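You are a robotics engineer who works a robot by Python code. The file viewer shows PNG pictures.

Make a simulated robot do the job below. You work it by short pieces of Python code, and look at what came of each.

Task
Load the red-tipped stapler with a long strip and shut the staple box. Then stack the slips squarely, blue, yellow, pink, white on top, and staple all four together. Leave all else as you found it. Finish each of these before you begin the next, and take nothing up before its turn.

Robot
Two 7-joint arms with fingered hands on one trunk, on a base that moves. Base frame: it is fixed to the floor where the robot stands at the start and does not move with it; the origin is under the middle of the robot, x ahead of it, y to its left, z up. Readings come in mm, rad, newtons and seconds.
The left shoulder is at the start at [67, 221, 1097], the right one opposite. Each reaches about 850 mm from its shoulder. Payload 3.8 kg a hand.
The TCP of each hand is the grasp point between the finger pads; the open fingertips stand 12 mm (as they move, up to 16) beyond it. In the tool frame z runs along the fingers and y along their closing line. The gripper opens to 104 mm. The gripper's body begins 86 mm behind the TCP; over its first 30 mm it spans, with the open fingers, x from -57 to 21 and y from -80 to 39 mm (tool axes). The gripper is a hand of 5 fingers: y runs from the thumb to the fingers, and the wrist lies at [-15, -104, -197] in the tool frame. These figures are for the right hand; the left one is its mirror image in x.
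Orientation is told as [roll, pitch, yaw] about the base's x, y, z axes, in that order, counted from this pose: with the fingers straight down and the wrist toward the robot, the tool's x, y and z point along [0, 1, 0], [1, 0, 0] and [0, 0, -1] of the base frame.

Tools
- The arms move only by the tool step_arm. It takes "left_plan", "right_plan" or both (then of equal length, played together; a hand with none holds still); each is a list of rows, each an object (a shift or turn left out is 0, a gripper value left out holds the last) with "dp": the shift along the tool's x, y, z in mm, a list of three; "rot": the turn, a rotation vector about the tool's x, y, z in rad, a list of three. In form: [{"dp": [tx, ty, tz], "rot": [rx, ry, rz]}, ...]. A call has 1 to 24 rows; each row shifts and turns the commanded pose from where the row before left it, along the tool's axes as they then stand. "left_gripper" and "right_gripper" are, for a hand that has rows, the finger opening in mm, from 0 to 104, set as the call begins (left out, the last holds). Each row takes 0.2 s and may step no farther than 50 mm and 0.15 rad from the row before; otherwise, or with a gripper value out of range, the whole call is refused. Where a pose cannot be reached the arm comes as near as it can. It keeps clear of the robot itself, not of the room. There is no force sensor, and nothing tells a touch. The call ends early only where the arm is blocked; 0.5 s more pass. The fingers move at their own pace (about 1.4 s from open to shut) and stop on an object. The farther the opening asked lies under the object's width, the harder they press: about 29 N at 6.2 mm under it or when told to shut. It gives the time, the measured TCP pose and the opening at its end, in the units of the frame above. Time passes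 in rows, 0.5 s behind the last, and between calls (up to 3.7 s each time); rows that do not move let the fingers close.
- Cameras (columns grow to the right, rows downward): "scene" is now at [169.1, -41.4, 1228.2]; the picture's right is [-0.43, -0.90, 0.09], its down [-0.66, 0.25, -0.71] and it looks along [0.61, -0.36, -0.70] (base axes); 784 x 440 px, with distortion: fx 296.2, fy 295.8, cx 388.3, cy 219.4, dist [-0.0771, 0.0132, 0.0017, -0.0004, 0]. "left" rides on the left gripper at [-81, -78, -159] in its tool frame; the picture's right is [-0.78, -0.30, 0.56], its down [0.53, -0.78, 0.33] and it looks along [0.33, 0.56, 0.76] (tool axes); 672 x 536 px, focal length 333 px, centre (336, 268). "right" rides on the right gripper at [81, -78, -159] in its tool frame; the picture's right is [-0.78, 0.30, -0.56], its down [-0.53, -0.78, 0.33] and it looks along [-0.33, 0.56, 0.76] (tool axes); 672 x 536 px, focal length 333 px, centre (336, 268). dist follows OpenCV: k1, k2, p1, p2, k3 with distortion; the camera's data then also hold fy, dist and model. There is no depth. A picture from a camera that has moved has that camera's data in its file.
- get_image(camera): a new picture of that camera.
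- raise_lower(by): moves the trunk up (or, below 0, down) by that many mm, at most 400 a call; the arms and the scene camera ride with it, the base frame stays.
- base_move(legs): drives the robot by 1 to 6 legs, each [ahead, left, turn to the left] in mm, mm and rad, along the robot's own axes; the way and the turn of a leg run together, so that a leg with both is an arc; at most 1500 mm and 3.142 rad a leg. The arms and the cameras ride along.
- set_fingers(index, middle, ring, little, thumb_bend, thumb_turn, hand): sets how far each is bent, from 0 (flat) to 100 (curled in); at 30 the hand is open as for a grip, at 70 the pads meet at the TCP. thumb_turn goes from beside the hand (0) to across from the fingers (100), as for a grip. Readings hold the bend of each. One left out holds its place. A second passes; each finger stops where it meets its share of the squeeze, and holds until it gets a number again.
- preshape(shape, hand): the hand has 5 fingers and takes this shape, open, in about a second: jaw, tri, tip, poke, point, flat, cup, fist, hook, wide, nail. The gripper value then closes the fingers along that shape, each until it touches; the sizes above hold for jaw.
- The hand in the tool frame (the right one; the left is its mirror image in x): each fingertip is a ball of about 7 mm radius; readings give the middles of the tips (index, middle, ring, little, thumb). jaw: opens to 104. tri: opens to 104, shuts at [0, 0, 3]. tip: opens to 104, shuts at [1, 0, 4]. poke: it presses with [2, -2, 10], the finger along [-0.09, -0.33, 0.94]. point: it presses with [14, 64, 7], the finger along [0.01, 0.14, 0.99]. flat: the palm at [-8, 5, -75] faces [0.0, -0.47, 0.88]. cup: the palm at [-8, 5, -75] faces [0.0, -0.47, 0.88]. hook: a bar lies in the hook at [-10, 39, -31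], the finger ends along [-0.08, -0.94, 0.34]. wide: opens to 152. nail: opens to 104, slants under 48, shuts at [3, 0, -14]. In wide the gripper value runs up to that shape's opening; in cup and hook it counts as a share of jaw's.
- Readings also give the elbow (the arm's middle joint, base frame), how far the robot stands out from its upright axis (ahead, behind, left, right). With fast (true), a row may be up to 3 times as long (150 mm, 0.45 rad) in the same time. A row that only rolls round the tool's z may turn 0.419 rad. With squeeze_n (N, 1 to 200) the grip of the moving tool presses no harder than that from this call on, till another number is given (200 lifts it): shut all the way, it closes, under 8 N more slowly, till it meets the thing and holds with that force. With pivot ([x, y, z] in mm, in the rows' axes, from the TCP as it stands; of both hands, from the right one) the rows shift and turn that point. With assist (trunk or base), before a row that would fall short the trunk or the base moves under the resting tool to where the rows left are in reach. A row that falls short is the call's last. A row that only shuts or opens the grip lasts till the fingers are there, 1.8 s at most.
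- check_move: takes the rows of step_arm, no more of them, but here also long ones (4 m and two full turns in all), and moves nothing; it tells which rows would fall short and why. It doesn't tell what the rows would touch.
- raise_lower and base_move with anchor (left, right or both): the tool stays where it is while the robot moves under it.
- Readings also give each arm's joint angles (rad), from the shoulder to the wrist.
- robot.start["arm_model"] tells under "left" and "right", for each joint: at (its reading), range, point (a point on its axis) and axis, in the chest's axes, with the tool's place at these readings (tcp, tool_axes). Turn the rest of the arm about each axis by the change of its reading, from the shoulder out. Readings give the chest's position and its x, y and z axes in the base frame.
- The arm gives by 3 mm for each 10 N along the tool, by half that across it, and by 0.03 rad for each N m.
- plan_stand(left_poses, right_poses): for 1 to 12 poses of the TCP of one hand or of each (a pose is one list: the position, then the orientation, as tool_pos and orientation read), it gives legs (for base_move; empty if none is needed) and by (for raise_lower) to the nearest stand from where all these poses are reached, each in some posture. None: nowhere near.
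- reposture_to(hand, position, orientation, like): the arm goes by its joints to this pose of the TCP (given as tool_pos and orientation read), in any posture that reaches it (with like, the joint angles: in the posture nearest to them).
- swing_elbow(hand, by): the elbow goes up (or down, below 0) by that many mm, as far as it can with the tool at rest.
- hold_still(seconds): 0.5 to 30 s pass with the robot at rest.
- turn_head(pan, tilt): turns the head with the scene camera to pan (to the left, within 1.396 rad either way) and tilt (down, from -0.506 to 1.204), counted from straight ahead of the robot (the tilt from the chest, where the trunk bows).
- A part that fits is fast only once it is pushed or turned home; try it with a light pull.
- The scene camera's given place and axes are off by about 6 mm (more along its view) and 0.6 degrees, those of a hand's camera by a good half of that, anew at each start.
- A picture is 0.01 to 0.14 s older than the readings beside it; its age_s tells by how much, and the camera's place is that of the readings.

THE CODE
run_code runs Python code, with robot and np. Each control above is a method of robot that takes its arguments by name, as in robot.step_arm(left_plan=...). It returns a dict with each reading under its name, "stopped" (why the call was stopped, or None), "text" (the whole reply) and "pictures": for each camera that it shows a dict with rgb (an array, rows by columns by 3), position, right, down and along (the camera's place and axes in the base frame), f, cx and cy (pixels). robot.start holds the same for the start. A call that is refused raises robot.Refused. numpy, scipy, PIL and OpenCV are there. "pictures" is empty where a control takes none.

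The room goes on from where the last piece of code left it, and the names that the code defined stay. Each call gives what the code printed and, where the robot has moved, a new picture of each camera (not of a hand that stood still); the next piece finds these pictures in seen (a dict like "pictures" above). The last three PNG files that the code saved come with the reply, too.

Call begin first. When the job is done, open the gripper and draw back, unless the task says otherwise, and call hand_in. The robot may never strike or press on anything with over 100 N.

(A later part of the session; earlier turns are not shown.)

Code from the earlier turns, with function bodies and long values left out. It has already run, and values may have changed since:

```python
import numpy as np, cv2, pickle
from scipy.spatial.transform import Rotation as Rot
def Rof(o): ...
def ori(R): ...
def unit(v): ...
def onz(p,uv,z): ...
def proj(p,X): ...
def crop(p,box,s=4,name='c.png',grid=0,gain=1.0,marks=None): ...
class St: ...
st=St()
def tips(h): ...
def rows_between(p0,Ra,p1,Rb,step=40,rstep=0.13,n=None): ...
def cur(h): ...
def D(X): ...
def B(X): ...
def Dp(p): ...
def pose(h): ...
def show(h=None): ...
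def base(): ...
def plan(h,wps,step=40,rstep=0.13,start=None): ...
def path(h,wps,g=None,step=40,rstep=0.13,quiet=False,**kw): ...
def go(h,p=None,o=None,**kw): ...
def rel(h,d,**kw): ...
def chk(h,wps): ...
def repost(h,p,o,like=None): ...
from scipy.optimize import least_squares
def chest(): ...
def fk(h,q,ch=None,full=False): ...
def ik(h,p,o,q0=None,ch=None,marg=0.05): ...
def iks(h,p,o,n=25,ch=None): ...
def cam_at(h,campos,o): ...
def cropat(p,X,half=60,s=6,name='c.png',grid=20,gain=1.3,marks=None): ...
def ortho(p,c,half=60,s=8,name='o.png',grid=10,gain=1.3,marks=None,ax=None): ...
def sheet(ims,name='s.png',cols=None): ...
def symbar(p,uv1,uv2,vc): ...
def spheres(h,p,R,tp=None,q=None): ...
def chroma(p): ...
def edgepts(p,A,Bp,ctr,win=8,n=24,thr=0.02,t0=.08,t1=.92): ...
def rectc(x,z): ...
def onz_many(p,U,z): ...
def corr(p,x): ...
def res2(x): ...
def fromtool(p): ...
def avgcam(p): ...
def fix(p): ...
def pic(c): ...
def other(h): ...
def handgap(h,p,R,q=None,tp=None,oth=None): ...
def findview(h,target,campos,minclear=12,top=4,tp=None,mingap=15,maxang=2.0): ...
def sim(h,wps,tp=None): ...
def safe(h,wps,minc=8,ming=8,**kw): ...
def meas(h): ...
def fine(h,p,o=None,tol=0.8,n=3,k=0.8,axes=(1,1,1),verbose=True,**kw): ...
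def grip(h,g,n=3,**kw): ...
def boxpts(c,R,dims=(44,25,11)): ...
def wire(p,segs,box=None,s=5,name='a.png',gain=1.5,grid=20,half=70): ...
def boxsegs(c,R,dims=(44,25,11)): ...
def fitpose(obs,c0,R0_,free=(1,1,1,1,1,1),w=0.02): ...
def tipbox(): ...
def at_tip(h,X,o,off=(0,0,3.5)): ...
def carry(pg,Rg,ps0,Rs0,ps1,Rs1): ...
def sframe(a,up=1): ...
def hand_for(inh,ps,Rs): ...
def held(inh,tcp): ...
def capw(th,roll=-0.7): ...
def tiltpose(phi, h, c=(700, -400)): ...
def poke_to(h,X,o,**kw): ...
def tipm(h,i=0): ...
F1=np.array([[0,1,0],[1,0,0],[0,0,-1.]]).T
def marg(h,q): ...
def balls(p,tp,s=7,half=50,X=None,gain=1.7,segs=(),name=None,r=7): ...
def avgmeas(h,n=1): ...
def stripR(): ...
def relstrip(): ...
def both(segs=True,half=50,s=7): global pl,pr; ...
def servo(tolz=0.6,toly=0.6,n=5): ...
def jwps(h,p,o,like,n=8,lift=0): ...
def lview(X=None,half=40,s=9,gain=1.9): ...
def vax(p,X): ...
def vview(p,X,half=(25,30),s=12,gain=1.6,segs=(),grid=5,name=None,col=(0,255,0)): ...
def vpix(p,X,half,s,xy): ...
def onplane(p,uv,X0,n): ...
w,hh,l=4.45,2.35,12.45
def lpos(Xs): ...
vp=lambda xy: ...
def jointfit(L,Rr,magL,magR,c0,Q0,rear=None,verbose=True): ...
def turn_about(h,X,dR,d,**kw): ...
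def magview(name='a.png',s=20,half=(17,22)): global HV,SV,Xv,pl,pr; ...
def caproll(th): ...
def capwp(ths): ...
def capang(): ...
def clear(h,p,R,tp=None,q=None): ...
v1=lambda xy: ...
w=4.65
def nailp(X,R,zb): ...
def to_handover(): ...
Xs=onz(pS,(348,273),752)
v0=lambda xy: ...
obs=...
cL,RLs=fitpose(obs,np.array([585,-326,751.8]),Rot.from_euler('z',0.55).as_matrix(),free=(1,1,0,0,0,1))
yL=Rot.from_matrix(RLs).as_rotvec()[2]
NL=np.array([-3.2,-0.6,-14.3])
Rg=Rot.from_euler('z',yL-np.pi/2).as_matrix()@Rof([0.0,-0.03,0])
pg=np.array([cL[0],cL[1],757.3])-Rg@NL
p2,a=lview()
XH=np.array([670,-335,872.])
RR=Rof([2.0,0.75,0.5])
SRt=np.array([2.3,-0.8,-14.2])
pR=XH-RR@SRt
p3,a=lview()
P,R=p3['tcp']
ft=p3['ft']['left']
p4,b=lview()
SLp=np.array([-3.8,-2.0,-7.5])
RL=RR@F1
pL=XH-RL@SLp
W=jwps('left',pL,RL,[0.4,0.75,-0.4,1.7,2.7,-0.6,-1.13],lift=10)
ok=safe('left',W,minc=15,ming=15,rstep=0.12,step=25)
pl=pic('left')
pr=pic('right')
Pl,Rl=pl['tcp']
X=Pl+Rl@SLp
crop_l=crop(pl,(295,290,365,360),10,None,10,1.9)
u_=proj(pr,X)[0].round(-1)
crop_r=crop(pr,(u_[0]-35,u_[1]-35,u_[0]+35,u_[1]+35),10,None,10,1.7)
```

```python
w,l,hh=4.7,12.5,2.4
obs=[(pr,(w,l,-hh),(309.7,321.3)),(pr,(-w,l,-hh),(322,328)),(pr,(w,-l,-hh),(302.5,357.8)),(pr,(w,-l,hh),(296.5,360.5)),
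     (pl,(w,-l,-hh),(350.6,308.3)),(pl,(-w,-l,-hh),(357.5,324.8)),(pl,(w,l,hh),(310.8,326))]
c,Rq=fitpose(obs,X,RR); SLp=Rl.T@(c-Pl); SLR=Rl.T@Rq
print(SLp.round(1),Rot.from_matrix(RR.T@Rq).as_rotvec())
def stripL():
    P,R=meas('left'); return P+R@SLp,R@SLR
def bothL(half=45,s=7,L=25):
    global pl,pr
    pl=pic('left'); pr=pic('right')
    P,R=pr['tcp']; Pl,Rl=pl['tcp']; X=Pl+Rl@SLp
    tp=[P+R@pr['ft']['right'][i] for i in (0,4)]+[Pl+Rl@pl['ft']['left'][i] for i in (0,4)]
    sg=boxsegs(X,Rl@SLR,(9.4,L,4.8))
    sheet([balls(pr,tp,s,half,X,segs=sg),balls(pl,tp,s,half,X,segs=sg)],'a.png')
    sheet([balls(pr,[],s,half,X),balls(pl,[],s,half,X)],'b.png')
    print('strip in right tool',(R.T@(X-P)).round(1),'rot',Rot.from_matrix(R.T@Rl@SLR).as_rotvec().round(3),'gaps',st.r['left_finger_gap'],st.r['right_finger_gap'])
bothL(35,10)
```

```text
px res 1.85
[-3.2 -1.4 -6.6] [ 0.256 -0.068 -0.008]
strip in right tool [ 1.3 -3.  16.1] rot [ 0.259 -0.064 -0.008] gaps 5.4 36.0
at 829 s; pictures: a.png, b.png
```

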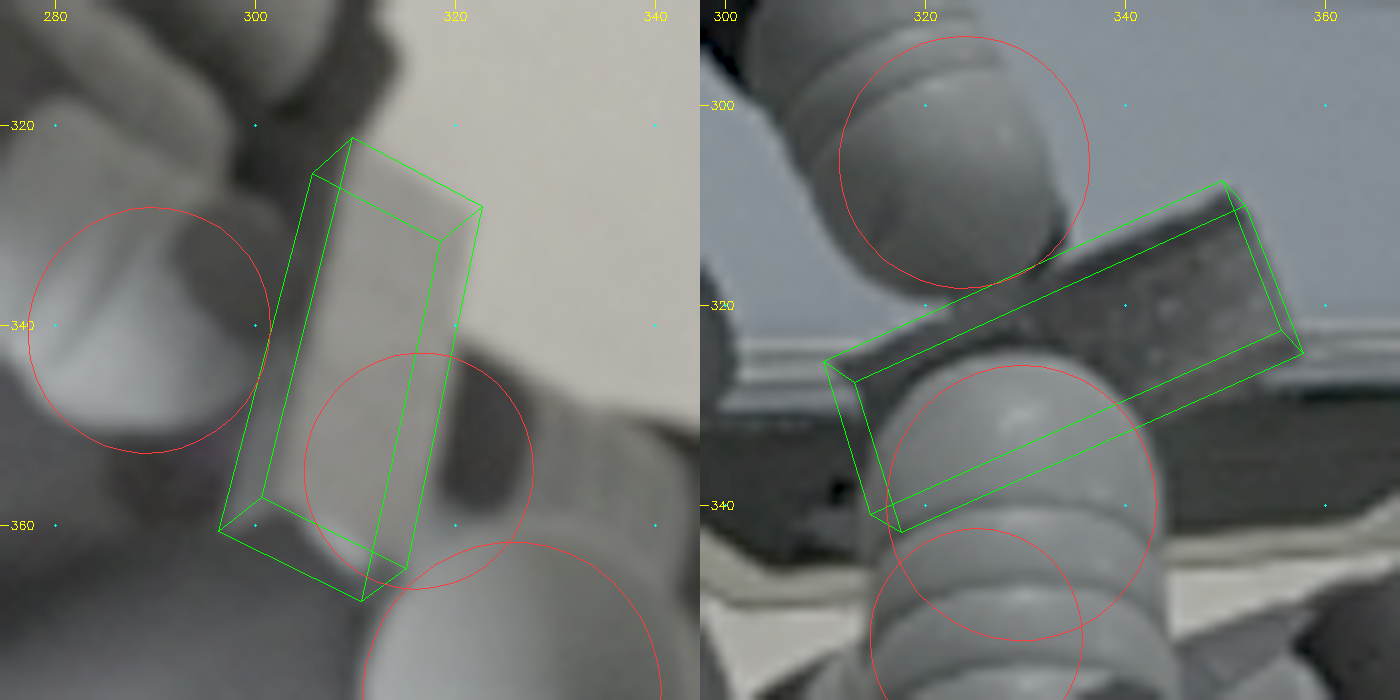

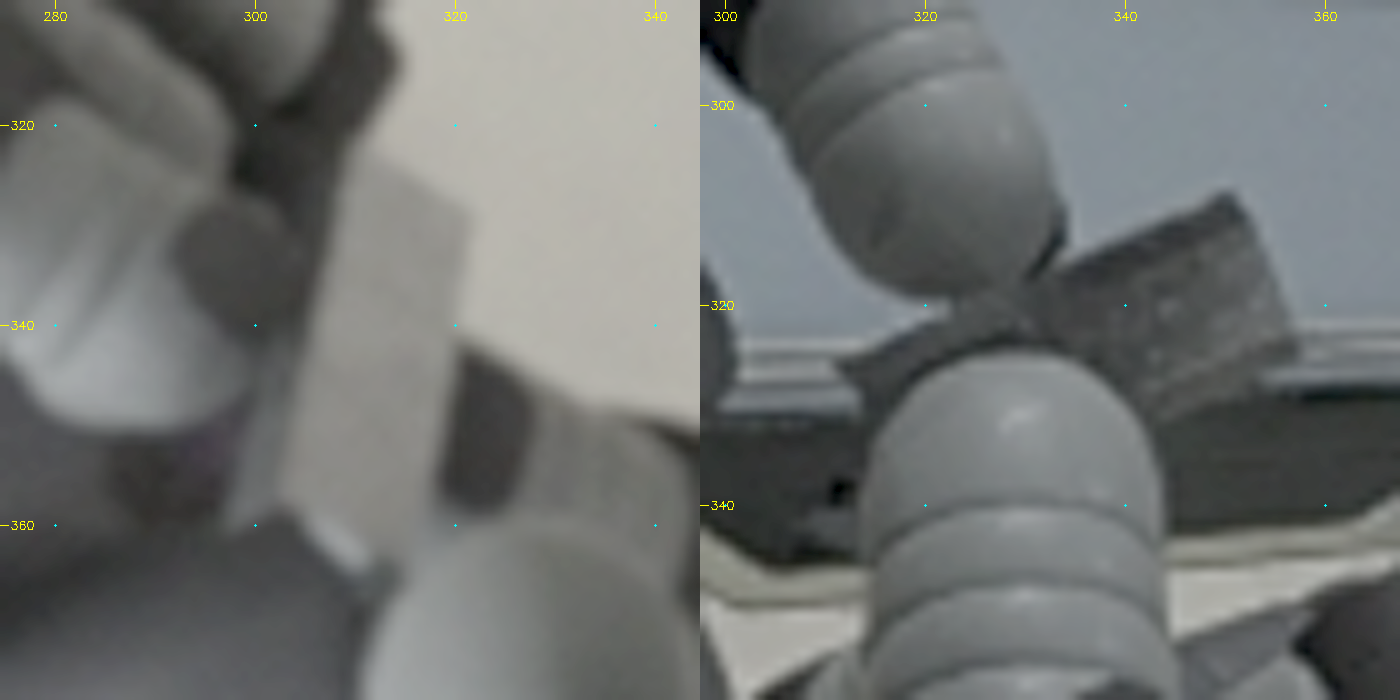

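```python
SRt=np.array([2.3,-0.8,-13.6])
X,Q=stripL(); RRt=Q@Rot.from_rotvec([-0.04,0,0]).as_matrix()
print(sim('right',[(X-RRt@SRt-RRt[:,2]*16,RRt)]))
ok=safe('right',[(X-RRt@SRt-RRt[:,2]*16,RRt)],minc=10,ming=-5,step=10,rstep=0.09)
grip('right',31,2)
def servoR(n=4,tol=0.7):
    for it in range(n):
        X,Q=stripL(); P,R=meas('right'); s=R.T@(X-P); e=s-SRt; print(s.round(1))
        if np.abs(e).max()<tol: break
        rel('right',R@e*0.92,quiet=True,step=6)
if ok: servoR(3)
bothL(50,7)
```

```text
(0.0, 26.0, 17.8, array([ 0.67,  0.11, -0.37,  1.24,  1.75, -1.2 ,  0.9 ]))
right at [ 671.4 -334.   869.7] err [ 1.2  1.1 -0. ] [ 0.006 -0.006 -0.002] gap 36.0
right gap 31.8 idx [2.6, 23.4, -14.5] thumb [1.6, -24.7, -14.8] pos [ 671.4 -334.5  869.5]
[ 1.  -1.3  2.4]
[  2.7  -0.4 -10.5]
[  3.   -0.2 -15.4]
strip in right tool [  1.1  -2.4 -15.3] rot [ 0.04  -0.     0.008] gaps 4.3 31.8
at 834 s; pictures: scene, right, a.png, b.png
```

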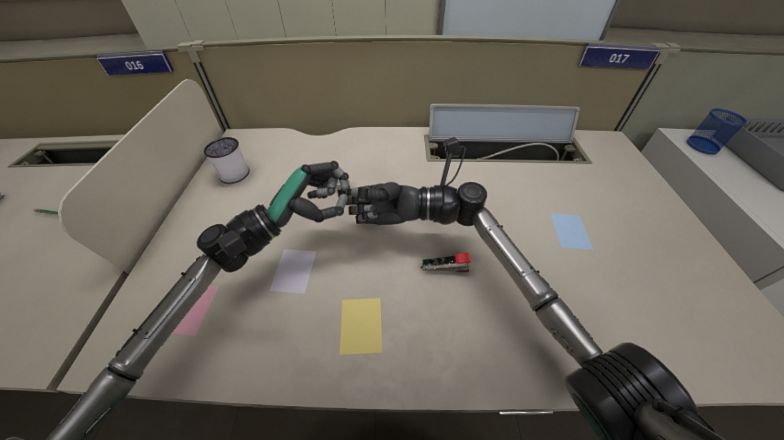

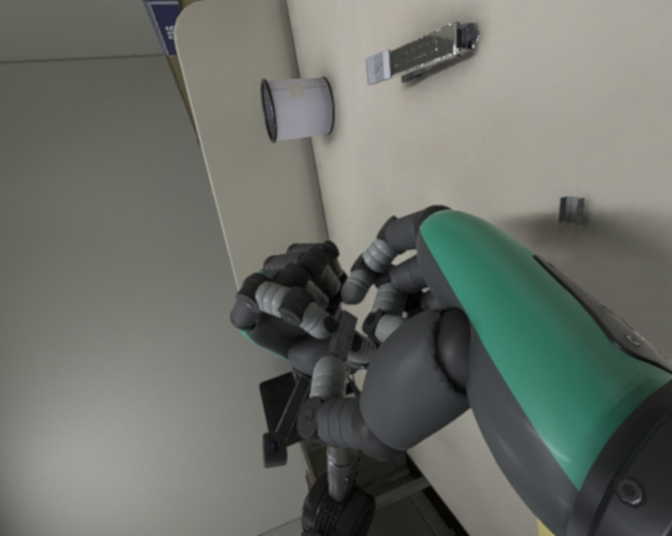

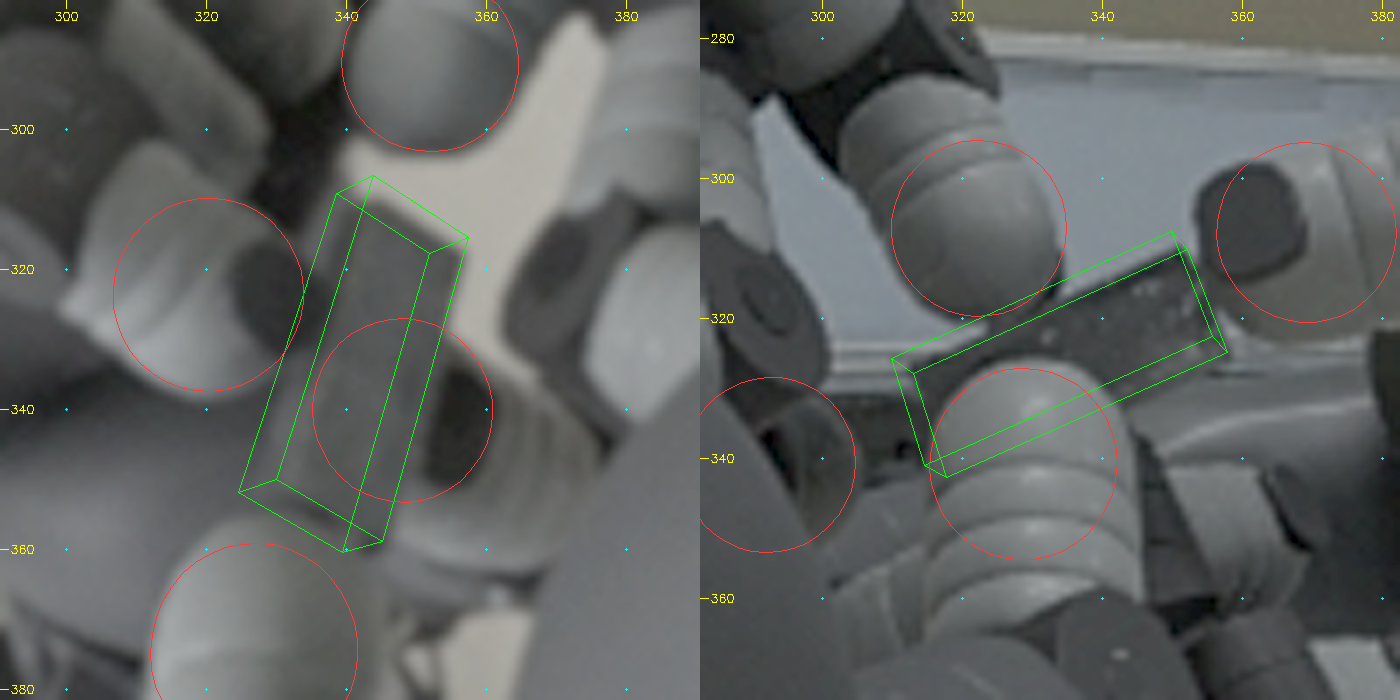

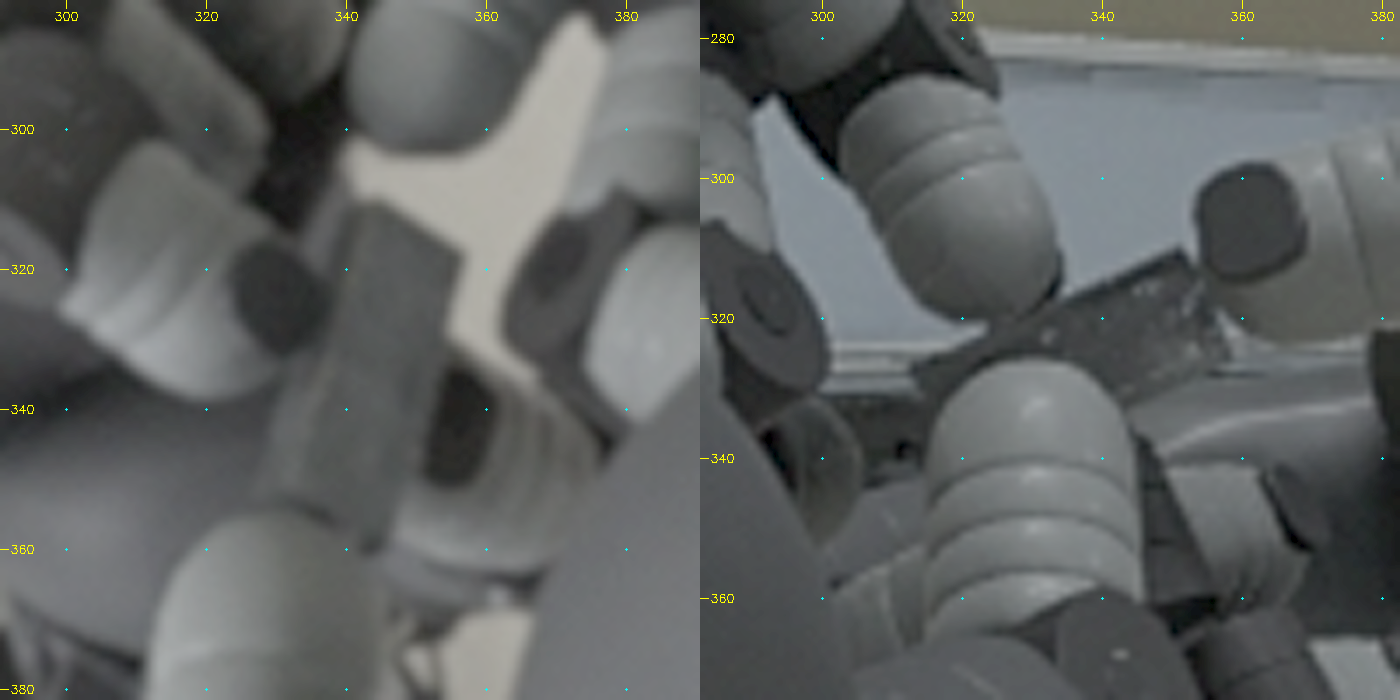

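```python
P,R=meas('right')
rel('right',R@np.array([-1.5,-1.2,-1.5]),quiet=True)
X,Q=stripL(); P,R=meas('right'); print((R.T@(X-P)).round(1))
grip('right',0,5,squeeze_n=3)
bothL(50,7)
```

```text
[  1.4  -0.6 -12.4]
right gap 19.9 idx [2.7, 15.5, -14.1] thumb [2.1, -20.2, -15.2] pos [ 665.5 -323.2  876.3]
strip in right tool [  1.6  -0.7 -11.6] rot [0.041 0.    0.008] gaps 4.6 19.9
at 837 s; pictures: scene, right, a.png, b.png
```

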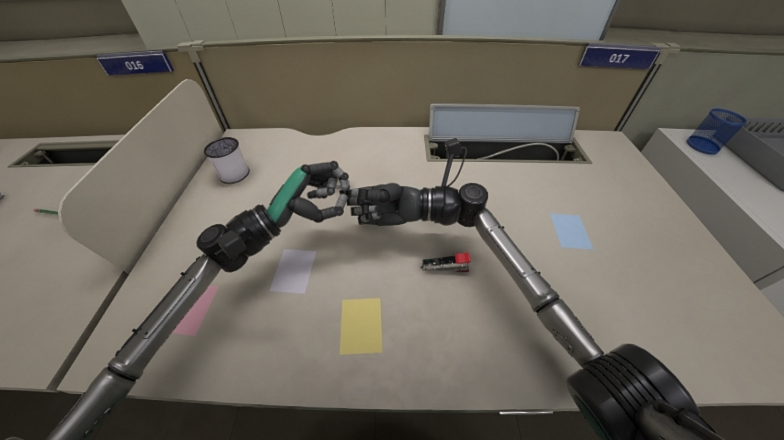

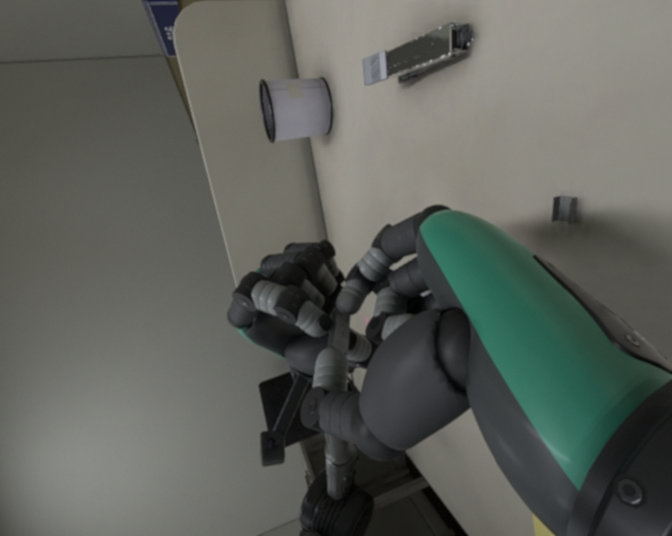

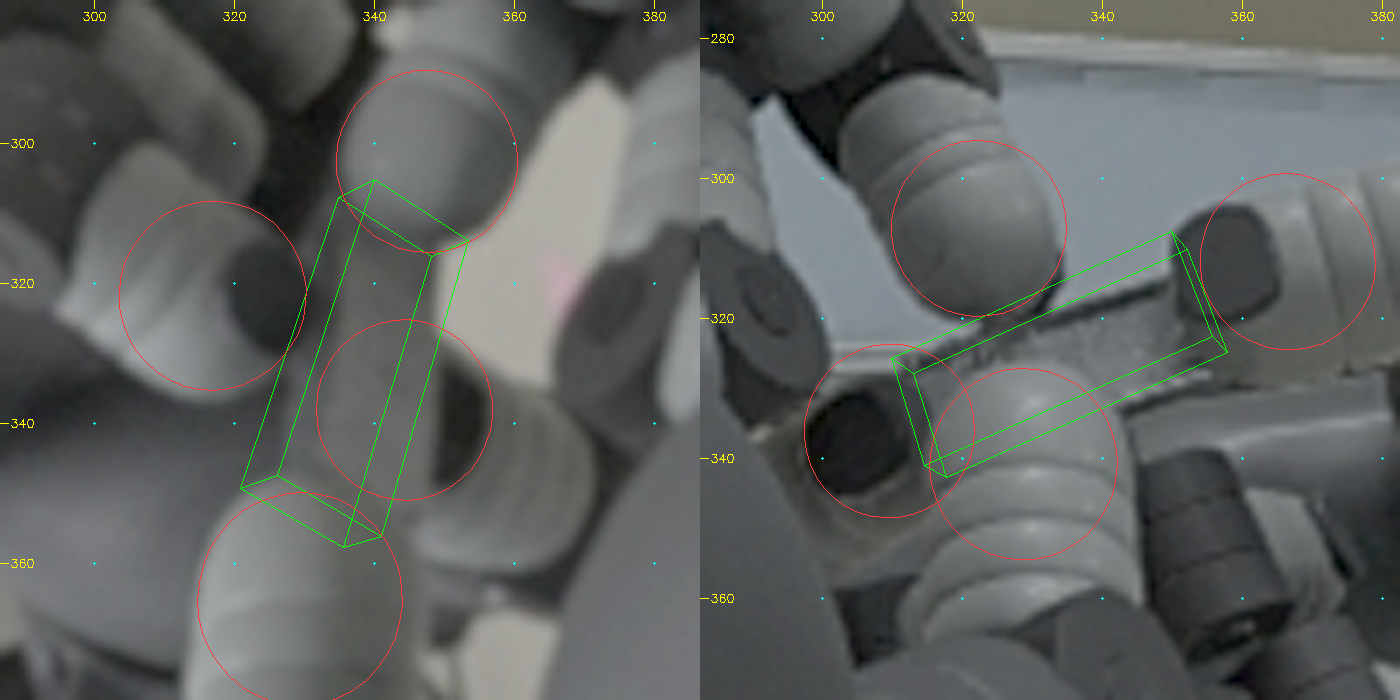

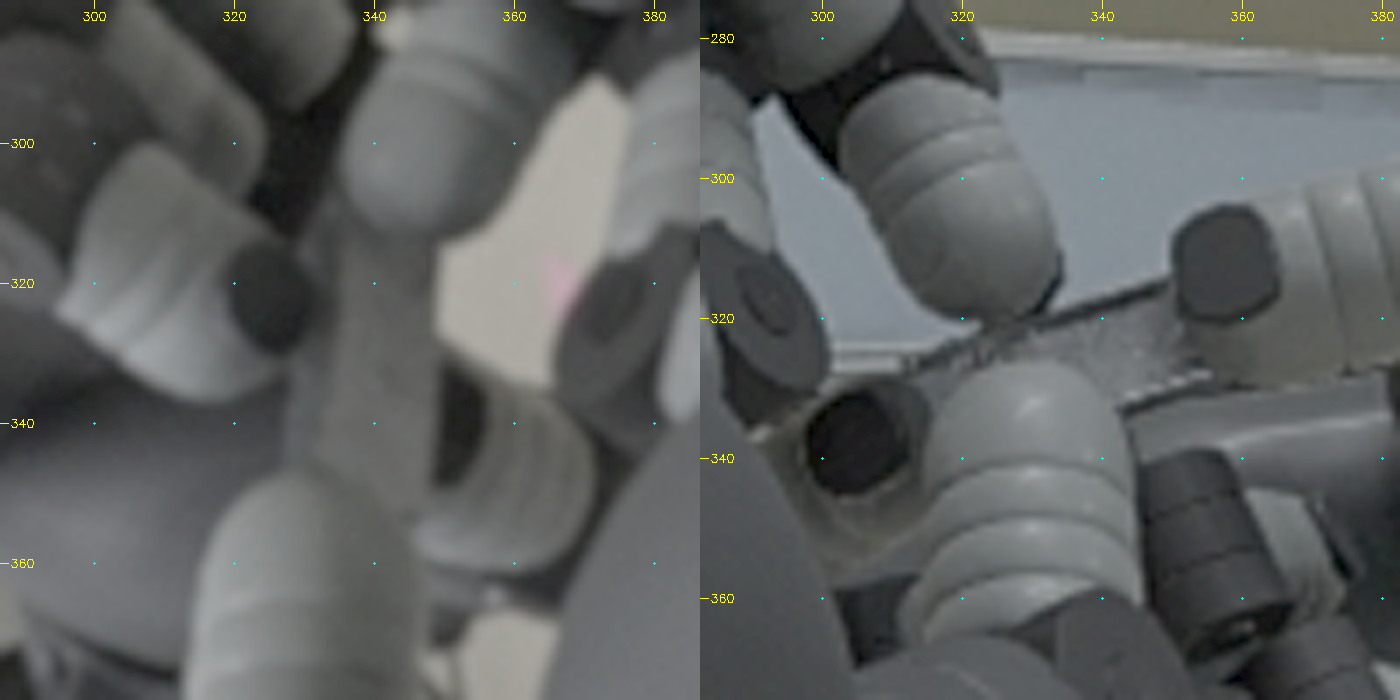

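```python
def linefit(lines,c0,Q0,dims,wt=(0.3,0.3,0.3,0.02,0.3,0.3)):
    """lines: (pic,(signsA,signsB),[uv...]) points that lie on the edge"""
    d=np.array(dims)/2
    def mk(x): return c0+Q0@x[:3],Q0@Rot.from_rotvec(x[3:]/10).as_matrix()
    def f(x):
        c,Q=mk(x); r=[]
        for p,(sa,sb),U in lines:
            a,b=proj(p,[c+Q@(d*sa),c+Q@(d*sb)]); t=unit(b-a)
            r+=[(np.array(u)-a)@[-t[1],t[0]] for u in U]
        return np.r_[r,x*wt]
    s=least_squares(f,np.zeros(6)); print('res',np.abs(s.fun[:-6]).max().round(2),s.x.round(2)); return mk(s.x)
Pl,Rl=pl['tcp']; P,R=pr['tcp']
lines=[(pr,((-1,-1,-1),(-1,1,-1)),[(348.8,314),(348.6,350)]),(pr,((1,-1,-1),(1,1,-1)),[(335.3,314),(333,344)]),(pr,((1,-1,1),(1,1,1)),[(329.3,318),(326.6,344)]),
       (pl,((1,-1,1),(1,1,1)),[(312,325.5),(349,314.7)]),(pl,((-1,-1,-1),(-1,1,-1)),[(344,333.7),(355,330.7)])]
c,Rq=linefit(lines,Pl+Rl@SLp,Rl@SLR,(9.4,25,4.8),wt=(0.5,0.8,0.5,0.02,0.3,0.2))
SLp=Rl.T@(c-Pl); SLR=Rl.T@Rq
bothL(50,7)
```

```text
res 1.55 [-2.08 -0.35  1.66  4.47 -0.97  0.25]
strip in right tool [ -0.5  -1.1 -10. ] rot [ 0.488 -0.096  0.032] gaps 4.6 19.9
at 837 s; pictures: a.png, b.png
```

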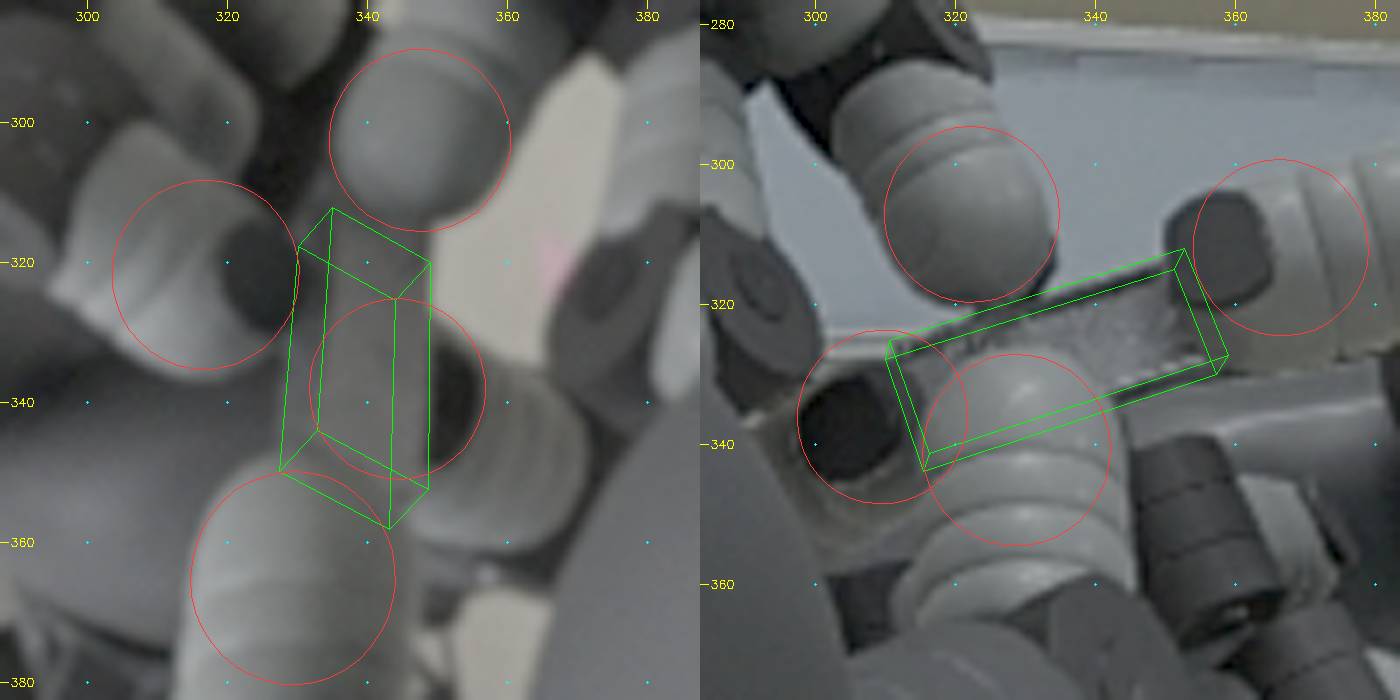

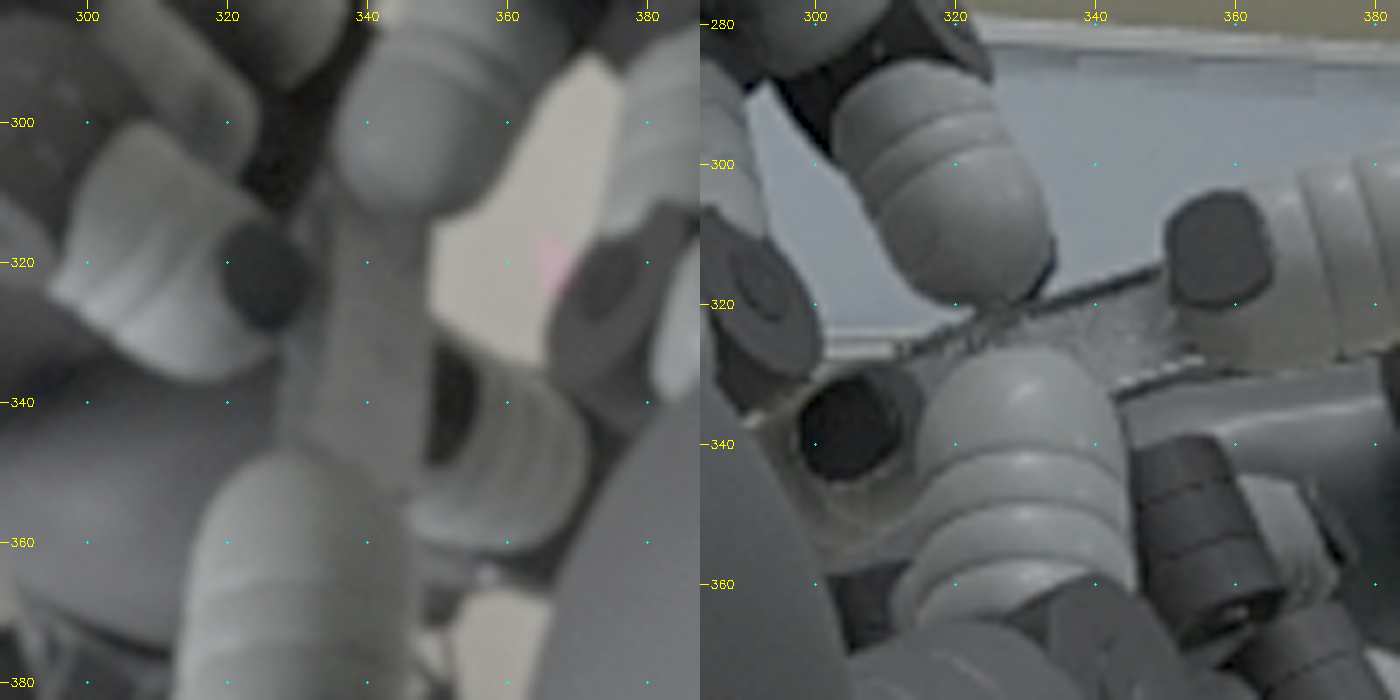

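```python
Pl,Rl=pl['tcp']; P,R=pr['tcp']
lines2=lines+[(pr,((1,-1,-1),(-1,-1,-1)),[(347.5,355)])]
c,Rq=linefit(lines2,P+R@np.array([1.2,-0.7,-12.3]),R,(9.4,25,4.8),wt=(0.3,0.5,0.3,0.6,0.3,0.05))
SLp=Rl.T@(c-Pl); SLR=Rl.T@Rq
bothL(40,9)
```

```text
res 1.55 [-1.7  -0.4   2.43  3.42 -0.8  -0.47]
strip in right tool [-0.5 -1.1 -9.9] rot [ 0.342 -0.08  -0.047] gaps 4.6 19.9
at 837 s; pictures: a.png, b.png
```

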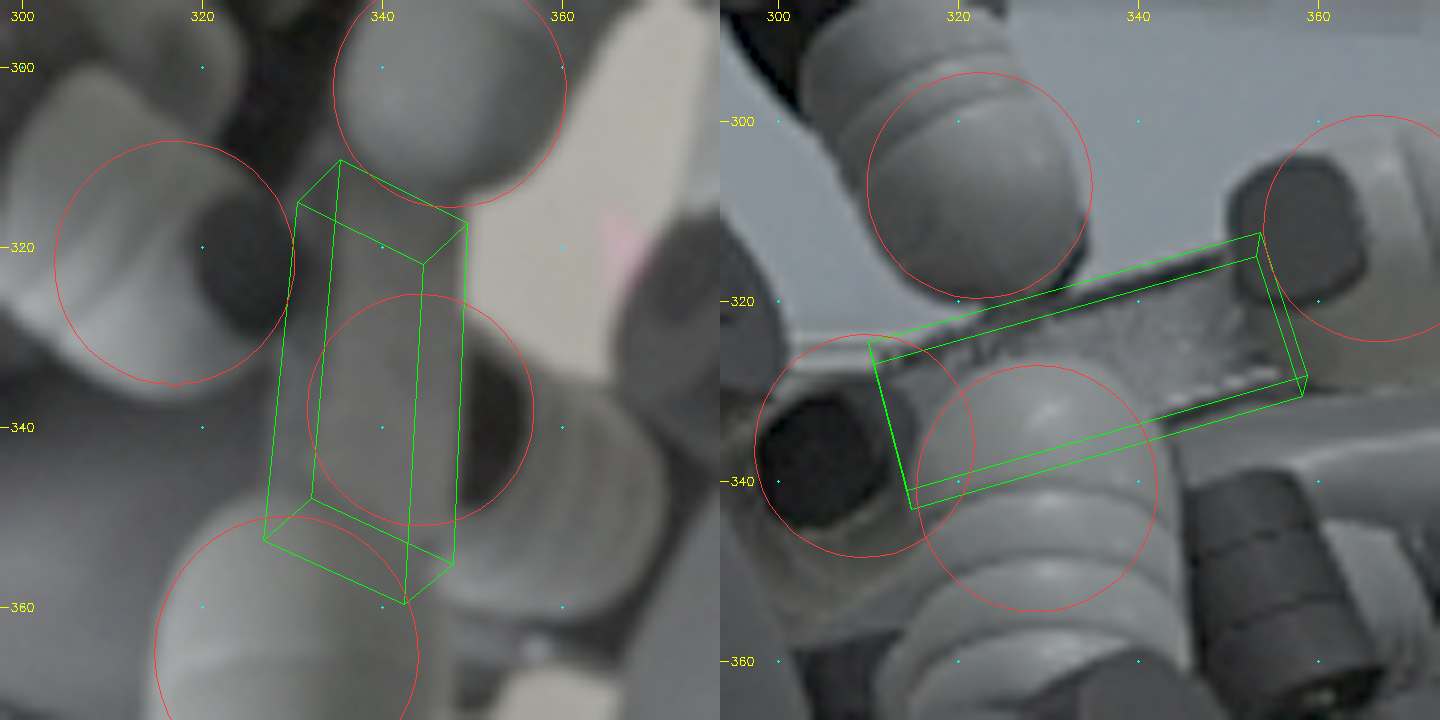

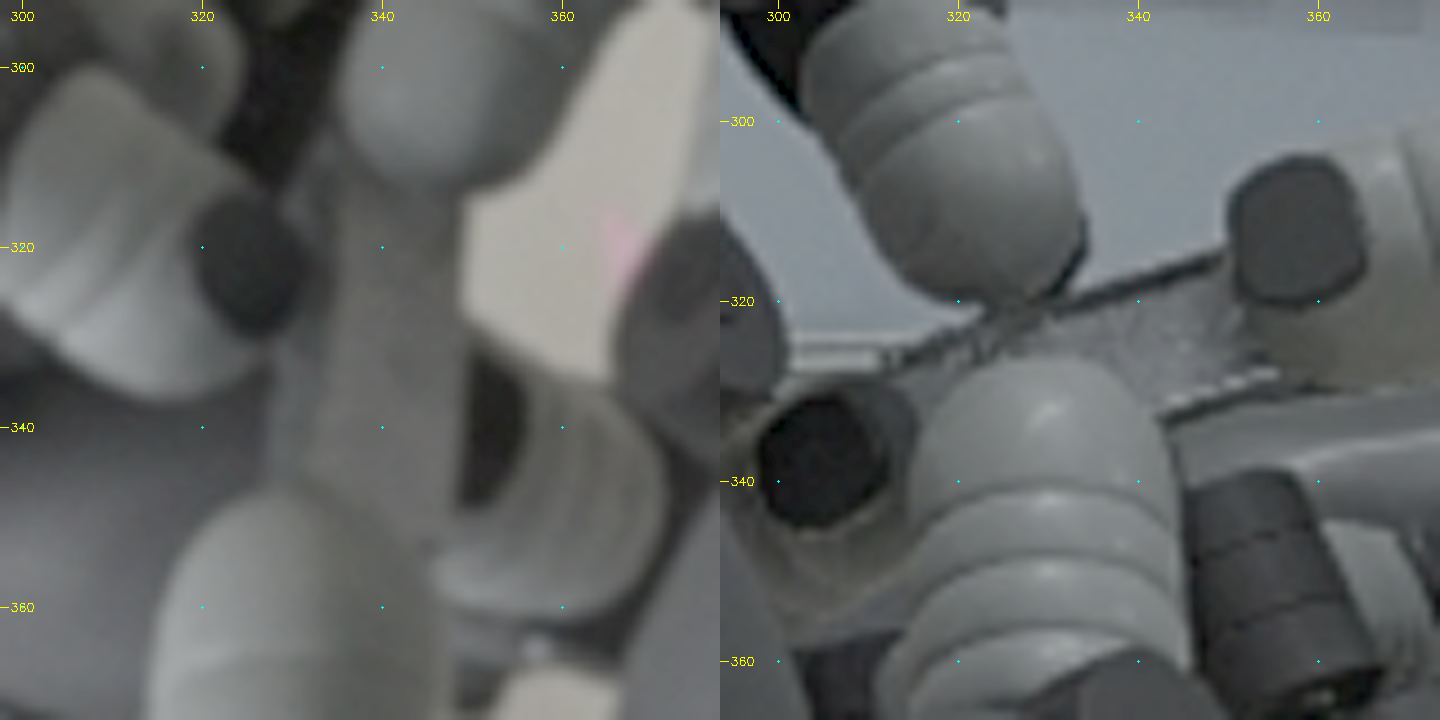

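```python
grip('left',13,3)
print(st.r['right_finger_gap'],st.r['right_fingertips'][0],st.r['right_fingertips'][4])
bothL(40,9)
```

```text
left gap 13.3 idx [-3.3, 14.2, -12.4] thumb [-3.1, -14.7, -15.2] pos [ 674.4 -339.5  869.4]
0.0 [5.7, 5.0, -14.0] [1.6, -7.9, -14.7]
strip in right tool [ -0.6  -1.2 -10.6] rot [ 0.342 -0.08  -0.047] gaps 13.3 0.0
at 839 s; pictures: scene, right, left, a.png, b.png
```

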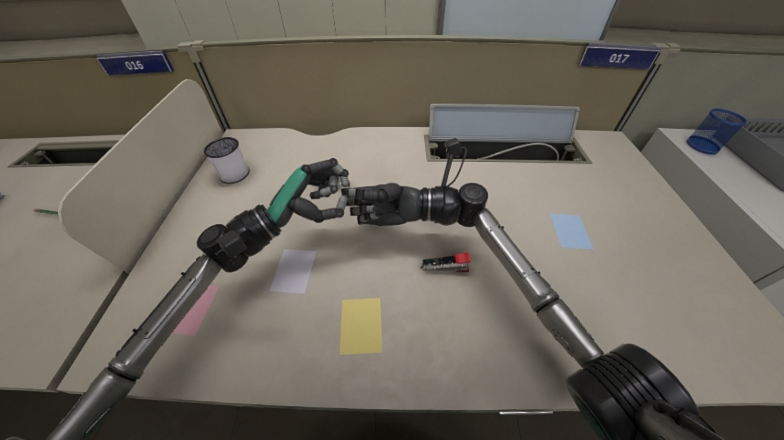

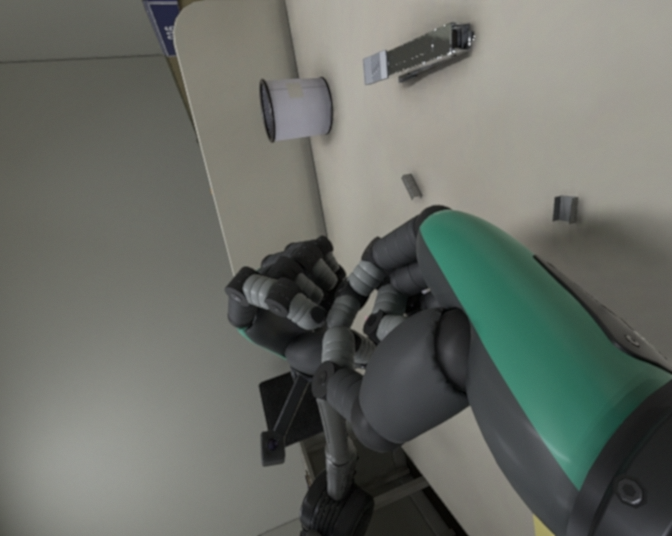

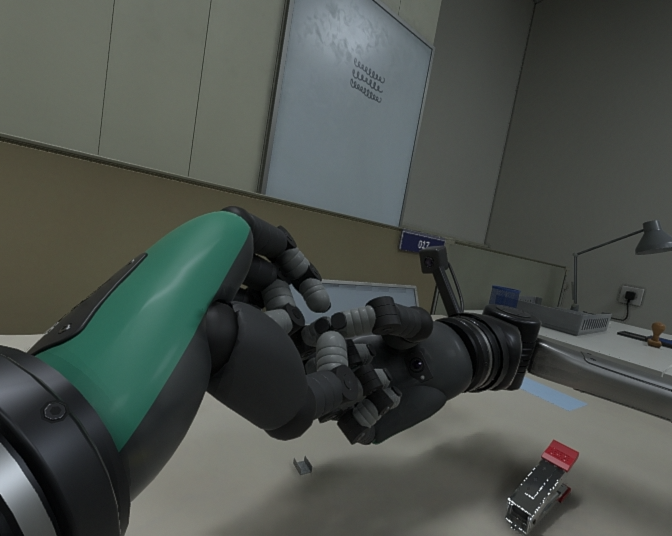

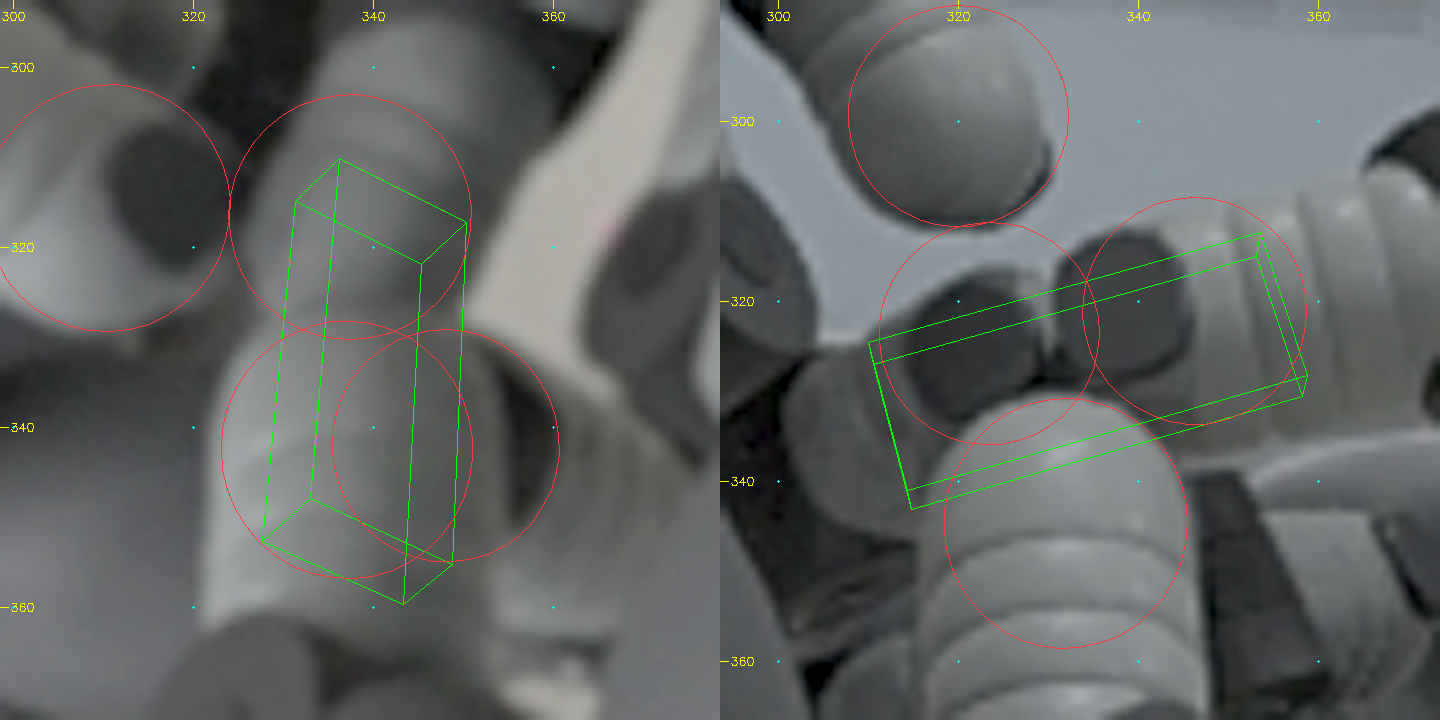

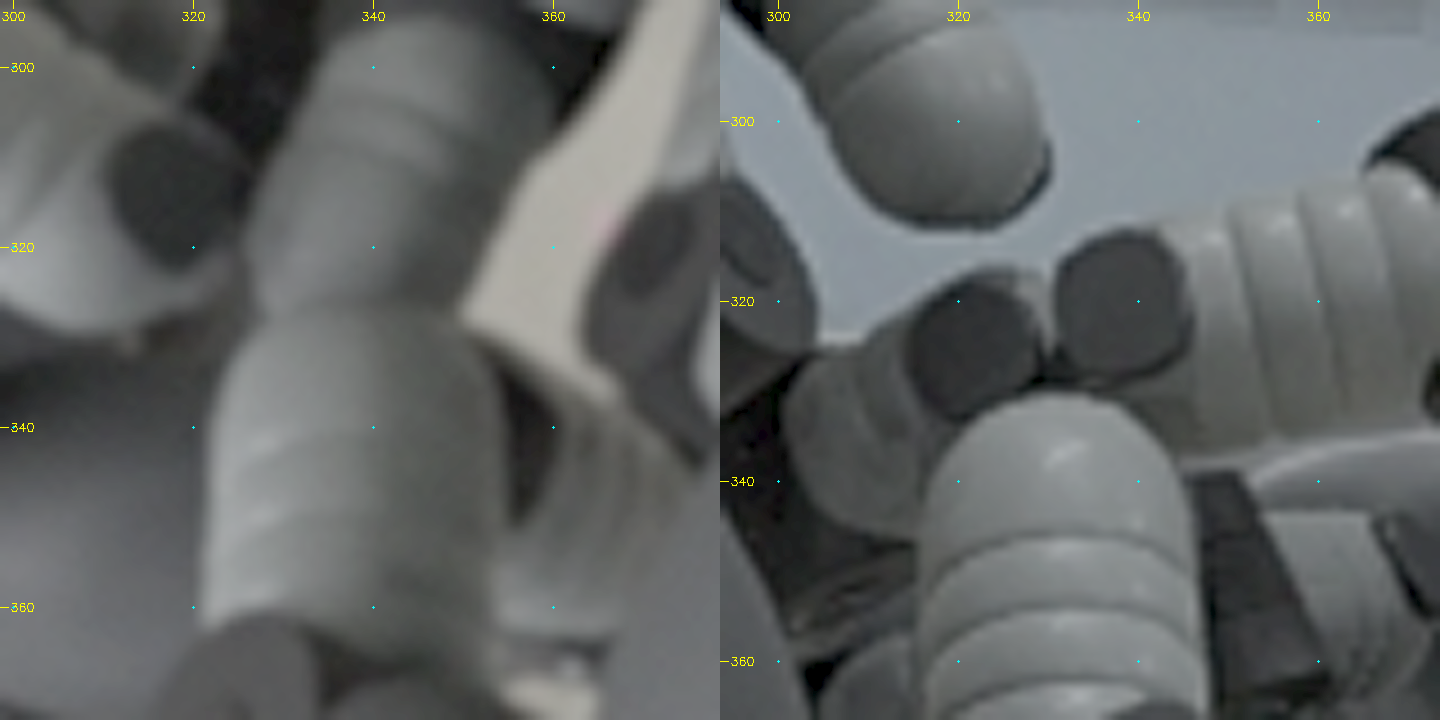

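```python
Xs=onz(pr,(411,186),752); print(Xs)
a=vview(pr,Xs,(30,25),12,gain=1.5)
rel('right',-cur('right')[1][:,2]*40,step=10,quiet=True)
ok=safe('right',[((660,-480,900),None),((640,-600,880),Rof([0.7,0,0.6]))],minc=15,ming=5)
W=jwps('left',np.array([Xs[0]+25,Xs[1]+70,815]),Rof([0,-0.1,0]),[0.55,0.46,-0.65,1.93,0.08,-1.33,0.76],lift=10)
ok=safe('left',W,minc=20,ming=20,rstep=0.12)
pl=pic('left')
sheet([a,vview(pl,Xs,(30,25),12,gain=1.9)],'a.png')
```

```text
[ 737.087 -215.836  752.   ]
right at [ 681.1 -356.6  858.1] err [ 3.   0.3 -0.9] [ 0.003 -0.008 -0.003] gap 0.0
right at [ 639.9 -599.7  879.7] err [-0.1  0.3 -0.3] [-0.003 -0.007 -0.   ] gap 0.0
left at [ 761.8 -145.3  814.6] err [-0.3  0.5 -0.4] [-0.012  0.002 -0.001] gap 13.3
at 848 s; pictures: scene, right, left, a.png
```

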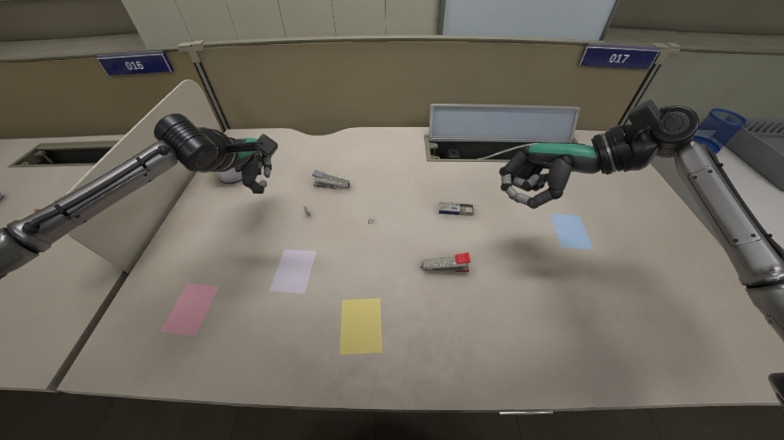

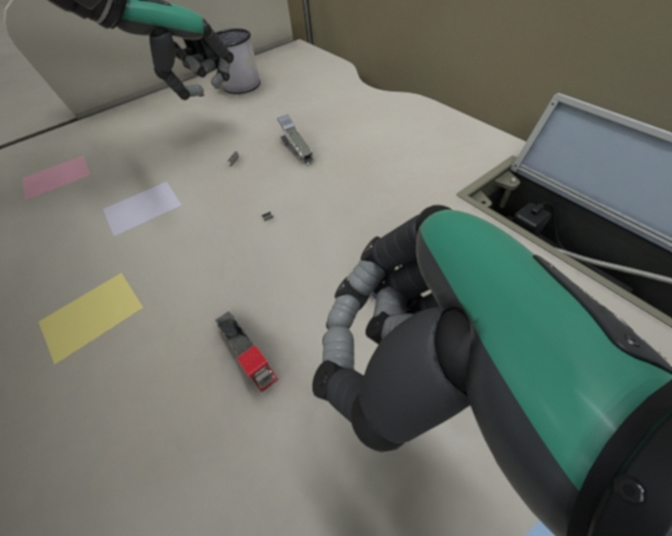

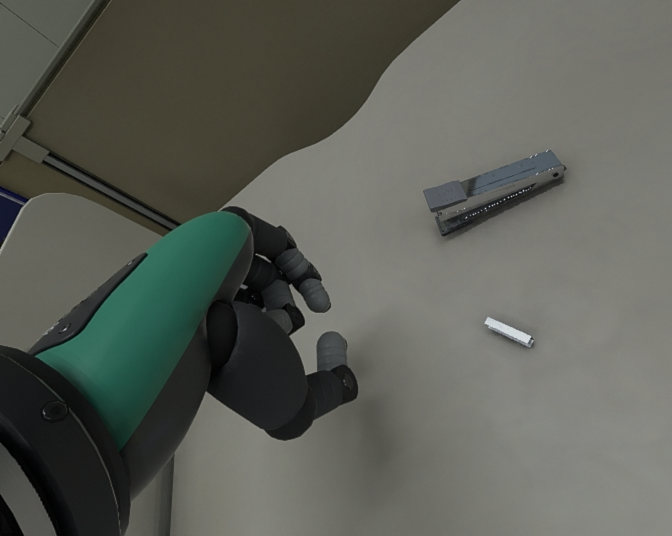

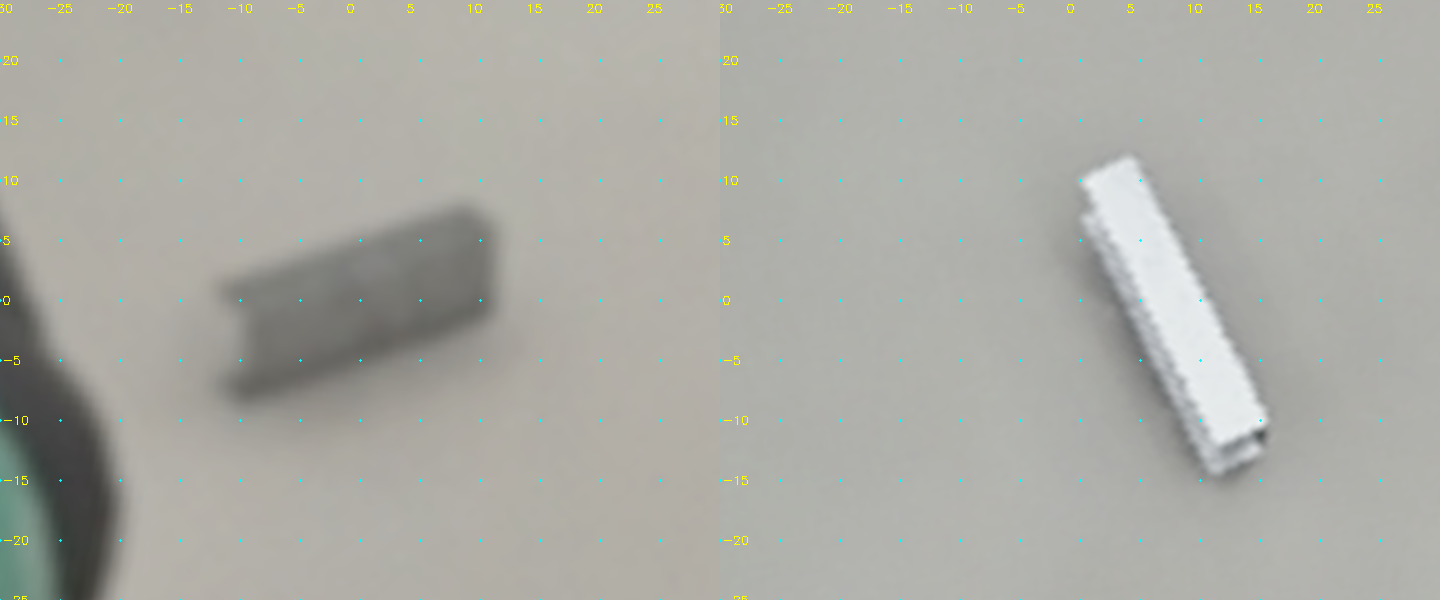

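```python
v0=lambda xy: vpix(pl,Xs,(30,25),12,(xy[0]-720,xy[1]))
obs=[(pl,(l,hh,w),v0((1079,178))),(pl,(l,-hh,w),v0((1133,154))),(pl,(-l,hh,w),v0((1217,449))),(pl,(-l,-hh,w),v0((1270,422))),(pl,(-l,hh,-w),v0((1213,478))),(pl,(-l,-hh,-w),v0((1263,455)))]
cL,RLs=fitpose(obs,np.array([737,-220,754.2]),Rot.from_euler('z',0.6).as_matrix(),free=(1,1,0,0,0,1)); yL=Rot.from_matrix(RLs).as_rotvec()[2]; print(cL,yL)
eS=RLs[:,0]; nS=RLs[:,1]
RN=Rof([0,0,yL])
print(ik('right',nailp(cL-nS*20,RN,760),RN,[1.05,0,-1.04,1.31,0.18,-1.42,1.01],None,0.1))
RNL=Rof([0,0,yL]); print(ik('left',cL+[0,0,0],RNL,None,None,0.1))
```

```text
px res 0.46
[ 735.93  -223.681  754.2  ] 0.5869846532818621
(array([ 1.21 , -0.185, -1.067,  0.837,  0.559, -0.973,  0.352]), 0.0069377912395909985)
(array([ 1.105,  0.613, -1.105,  1.599,  0.403, -1.522,  1.423]), 0.005269046239739487)
at 848 s; pictures: none, as the robot has not moved
```

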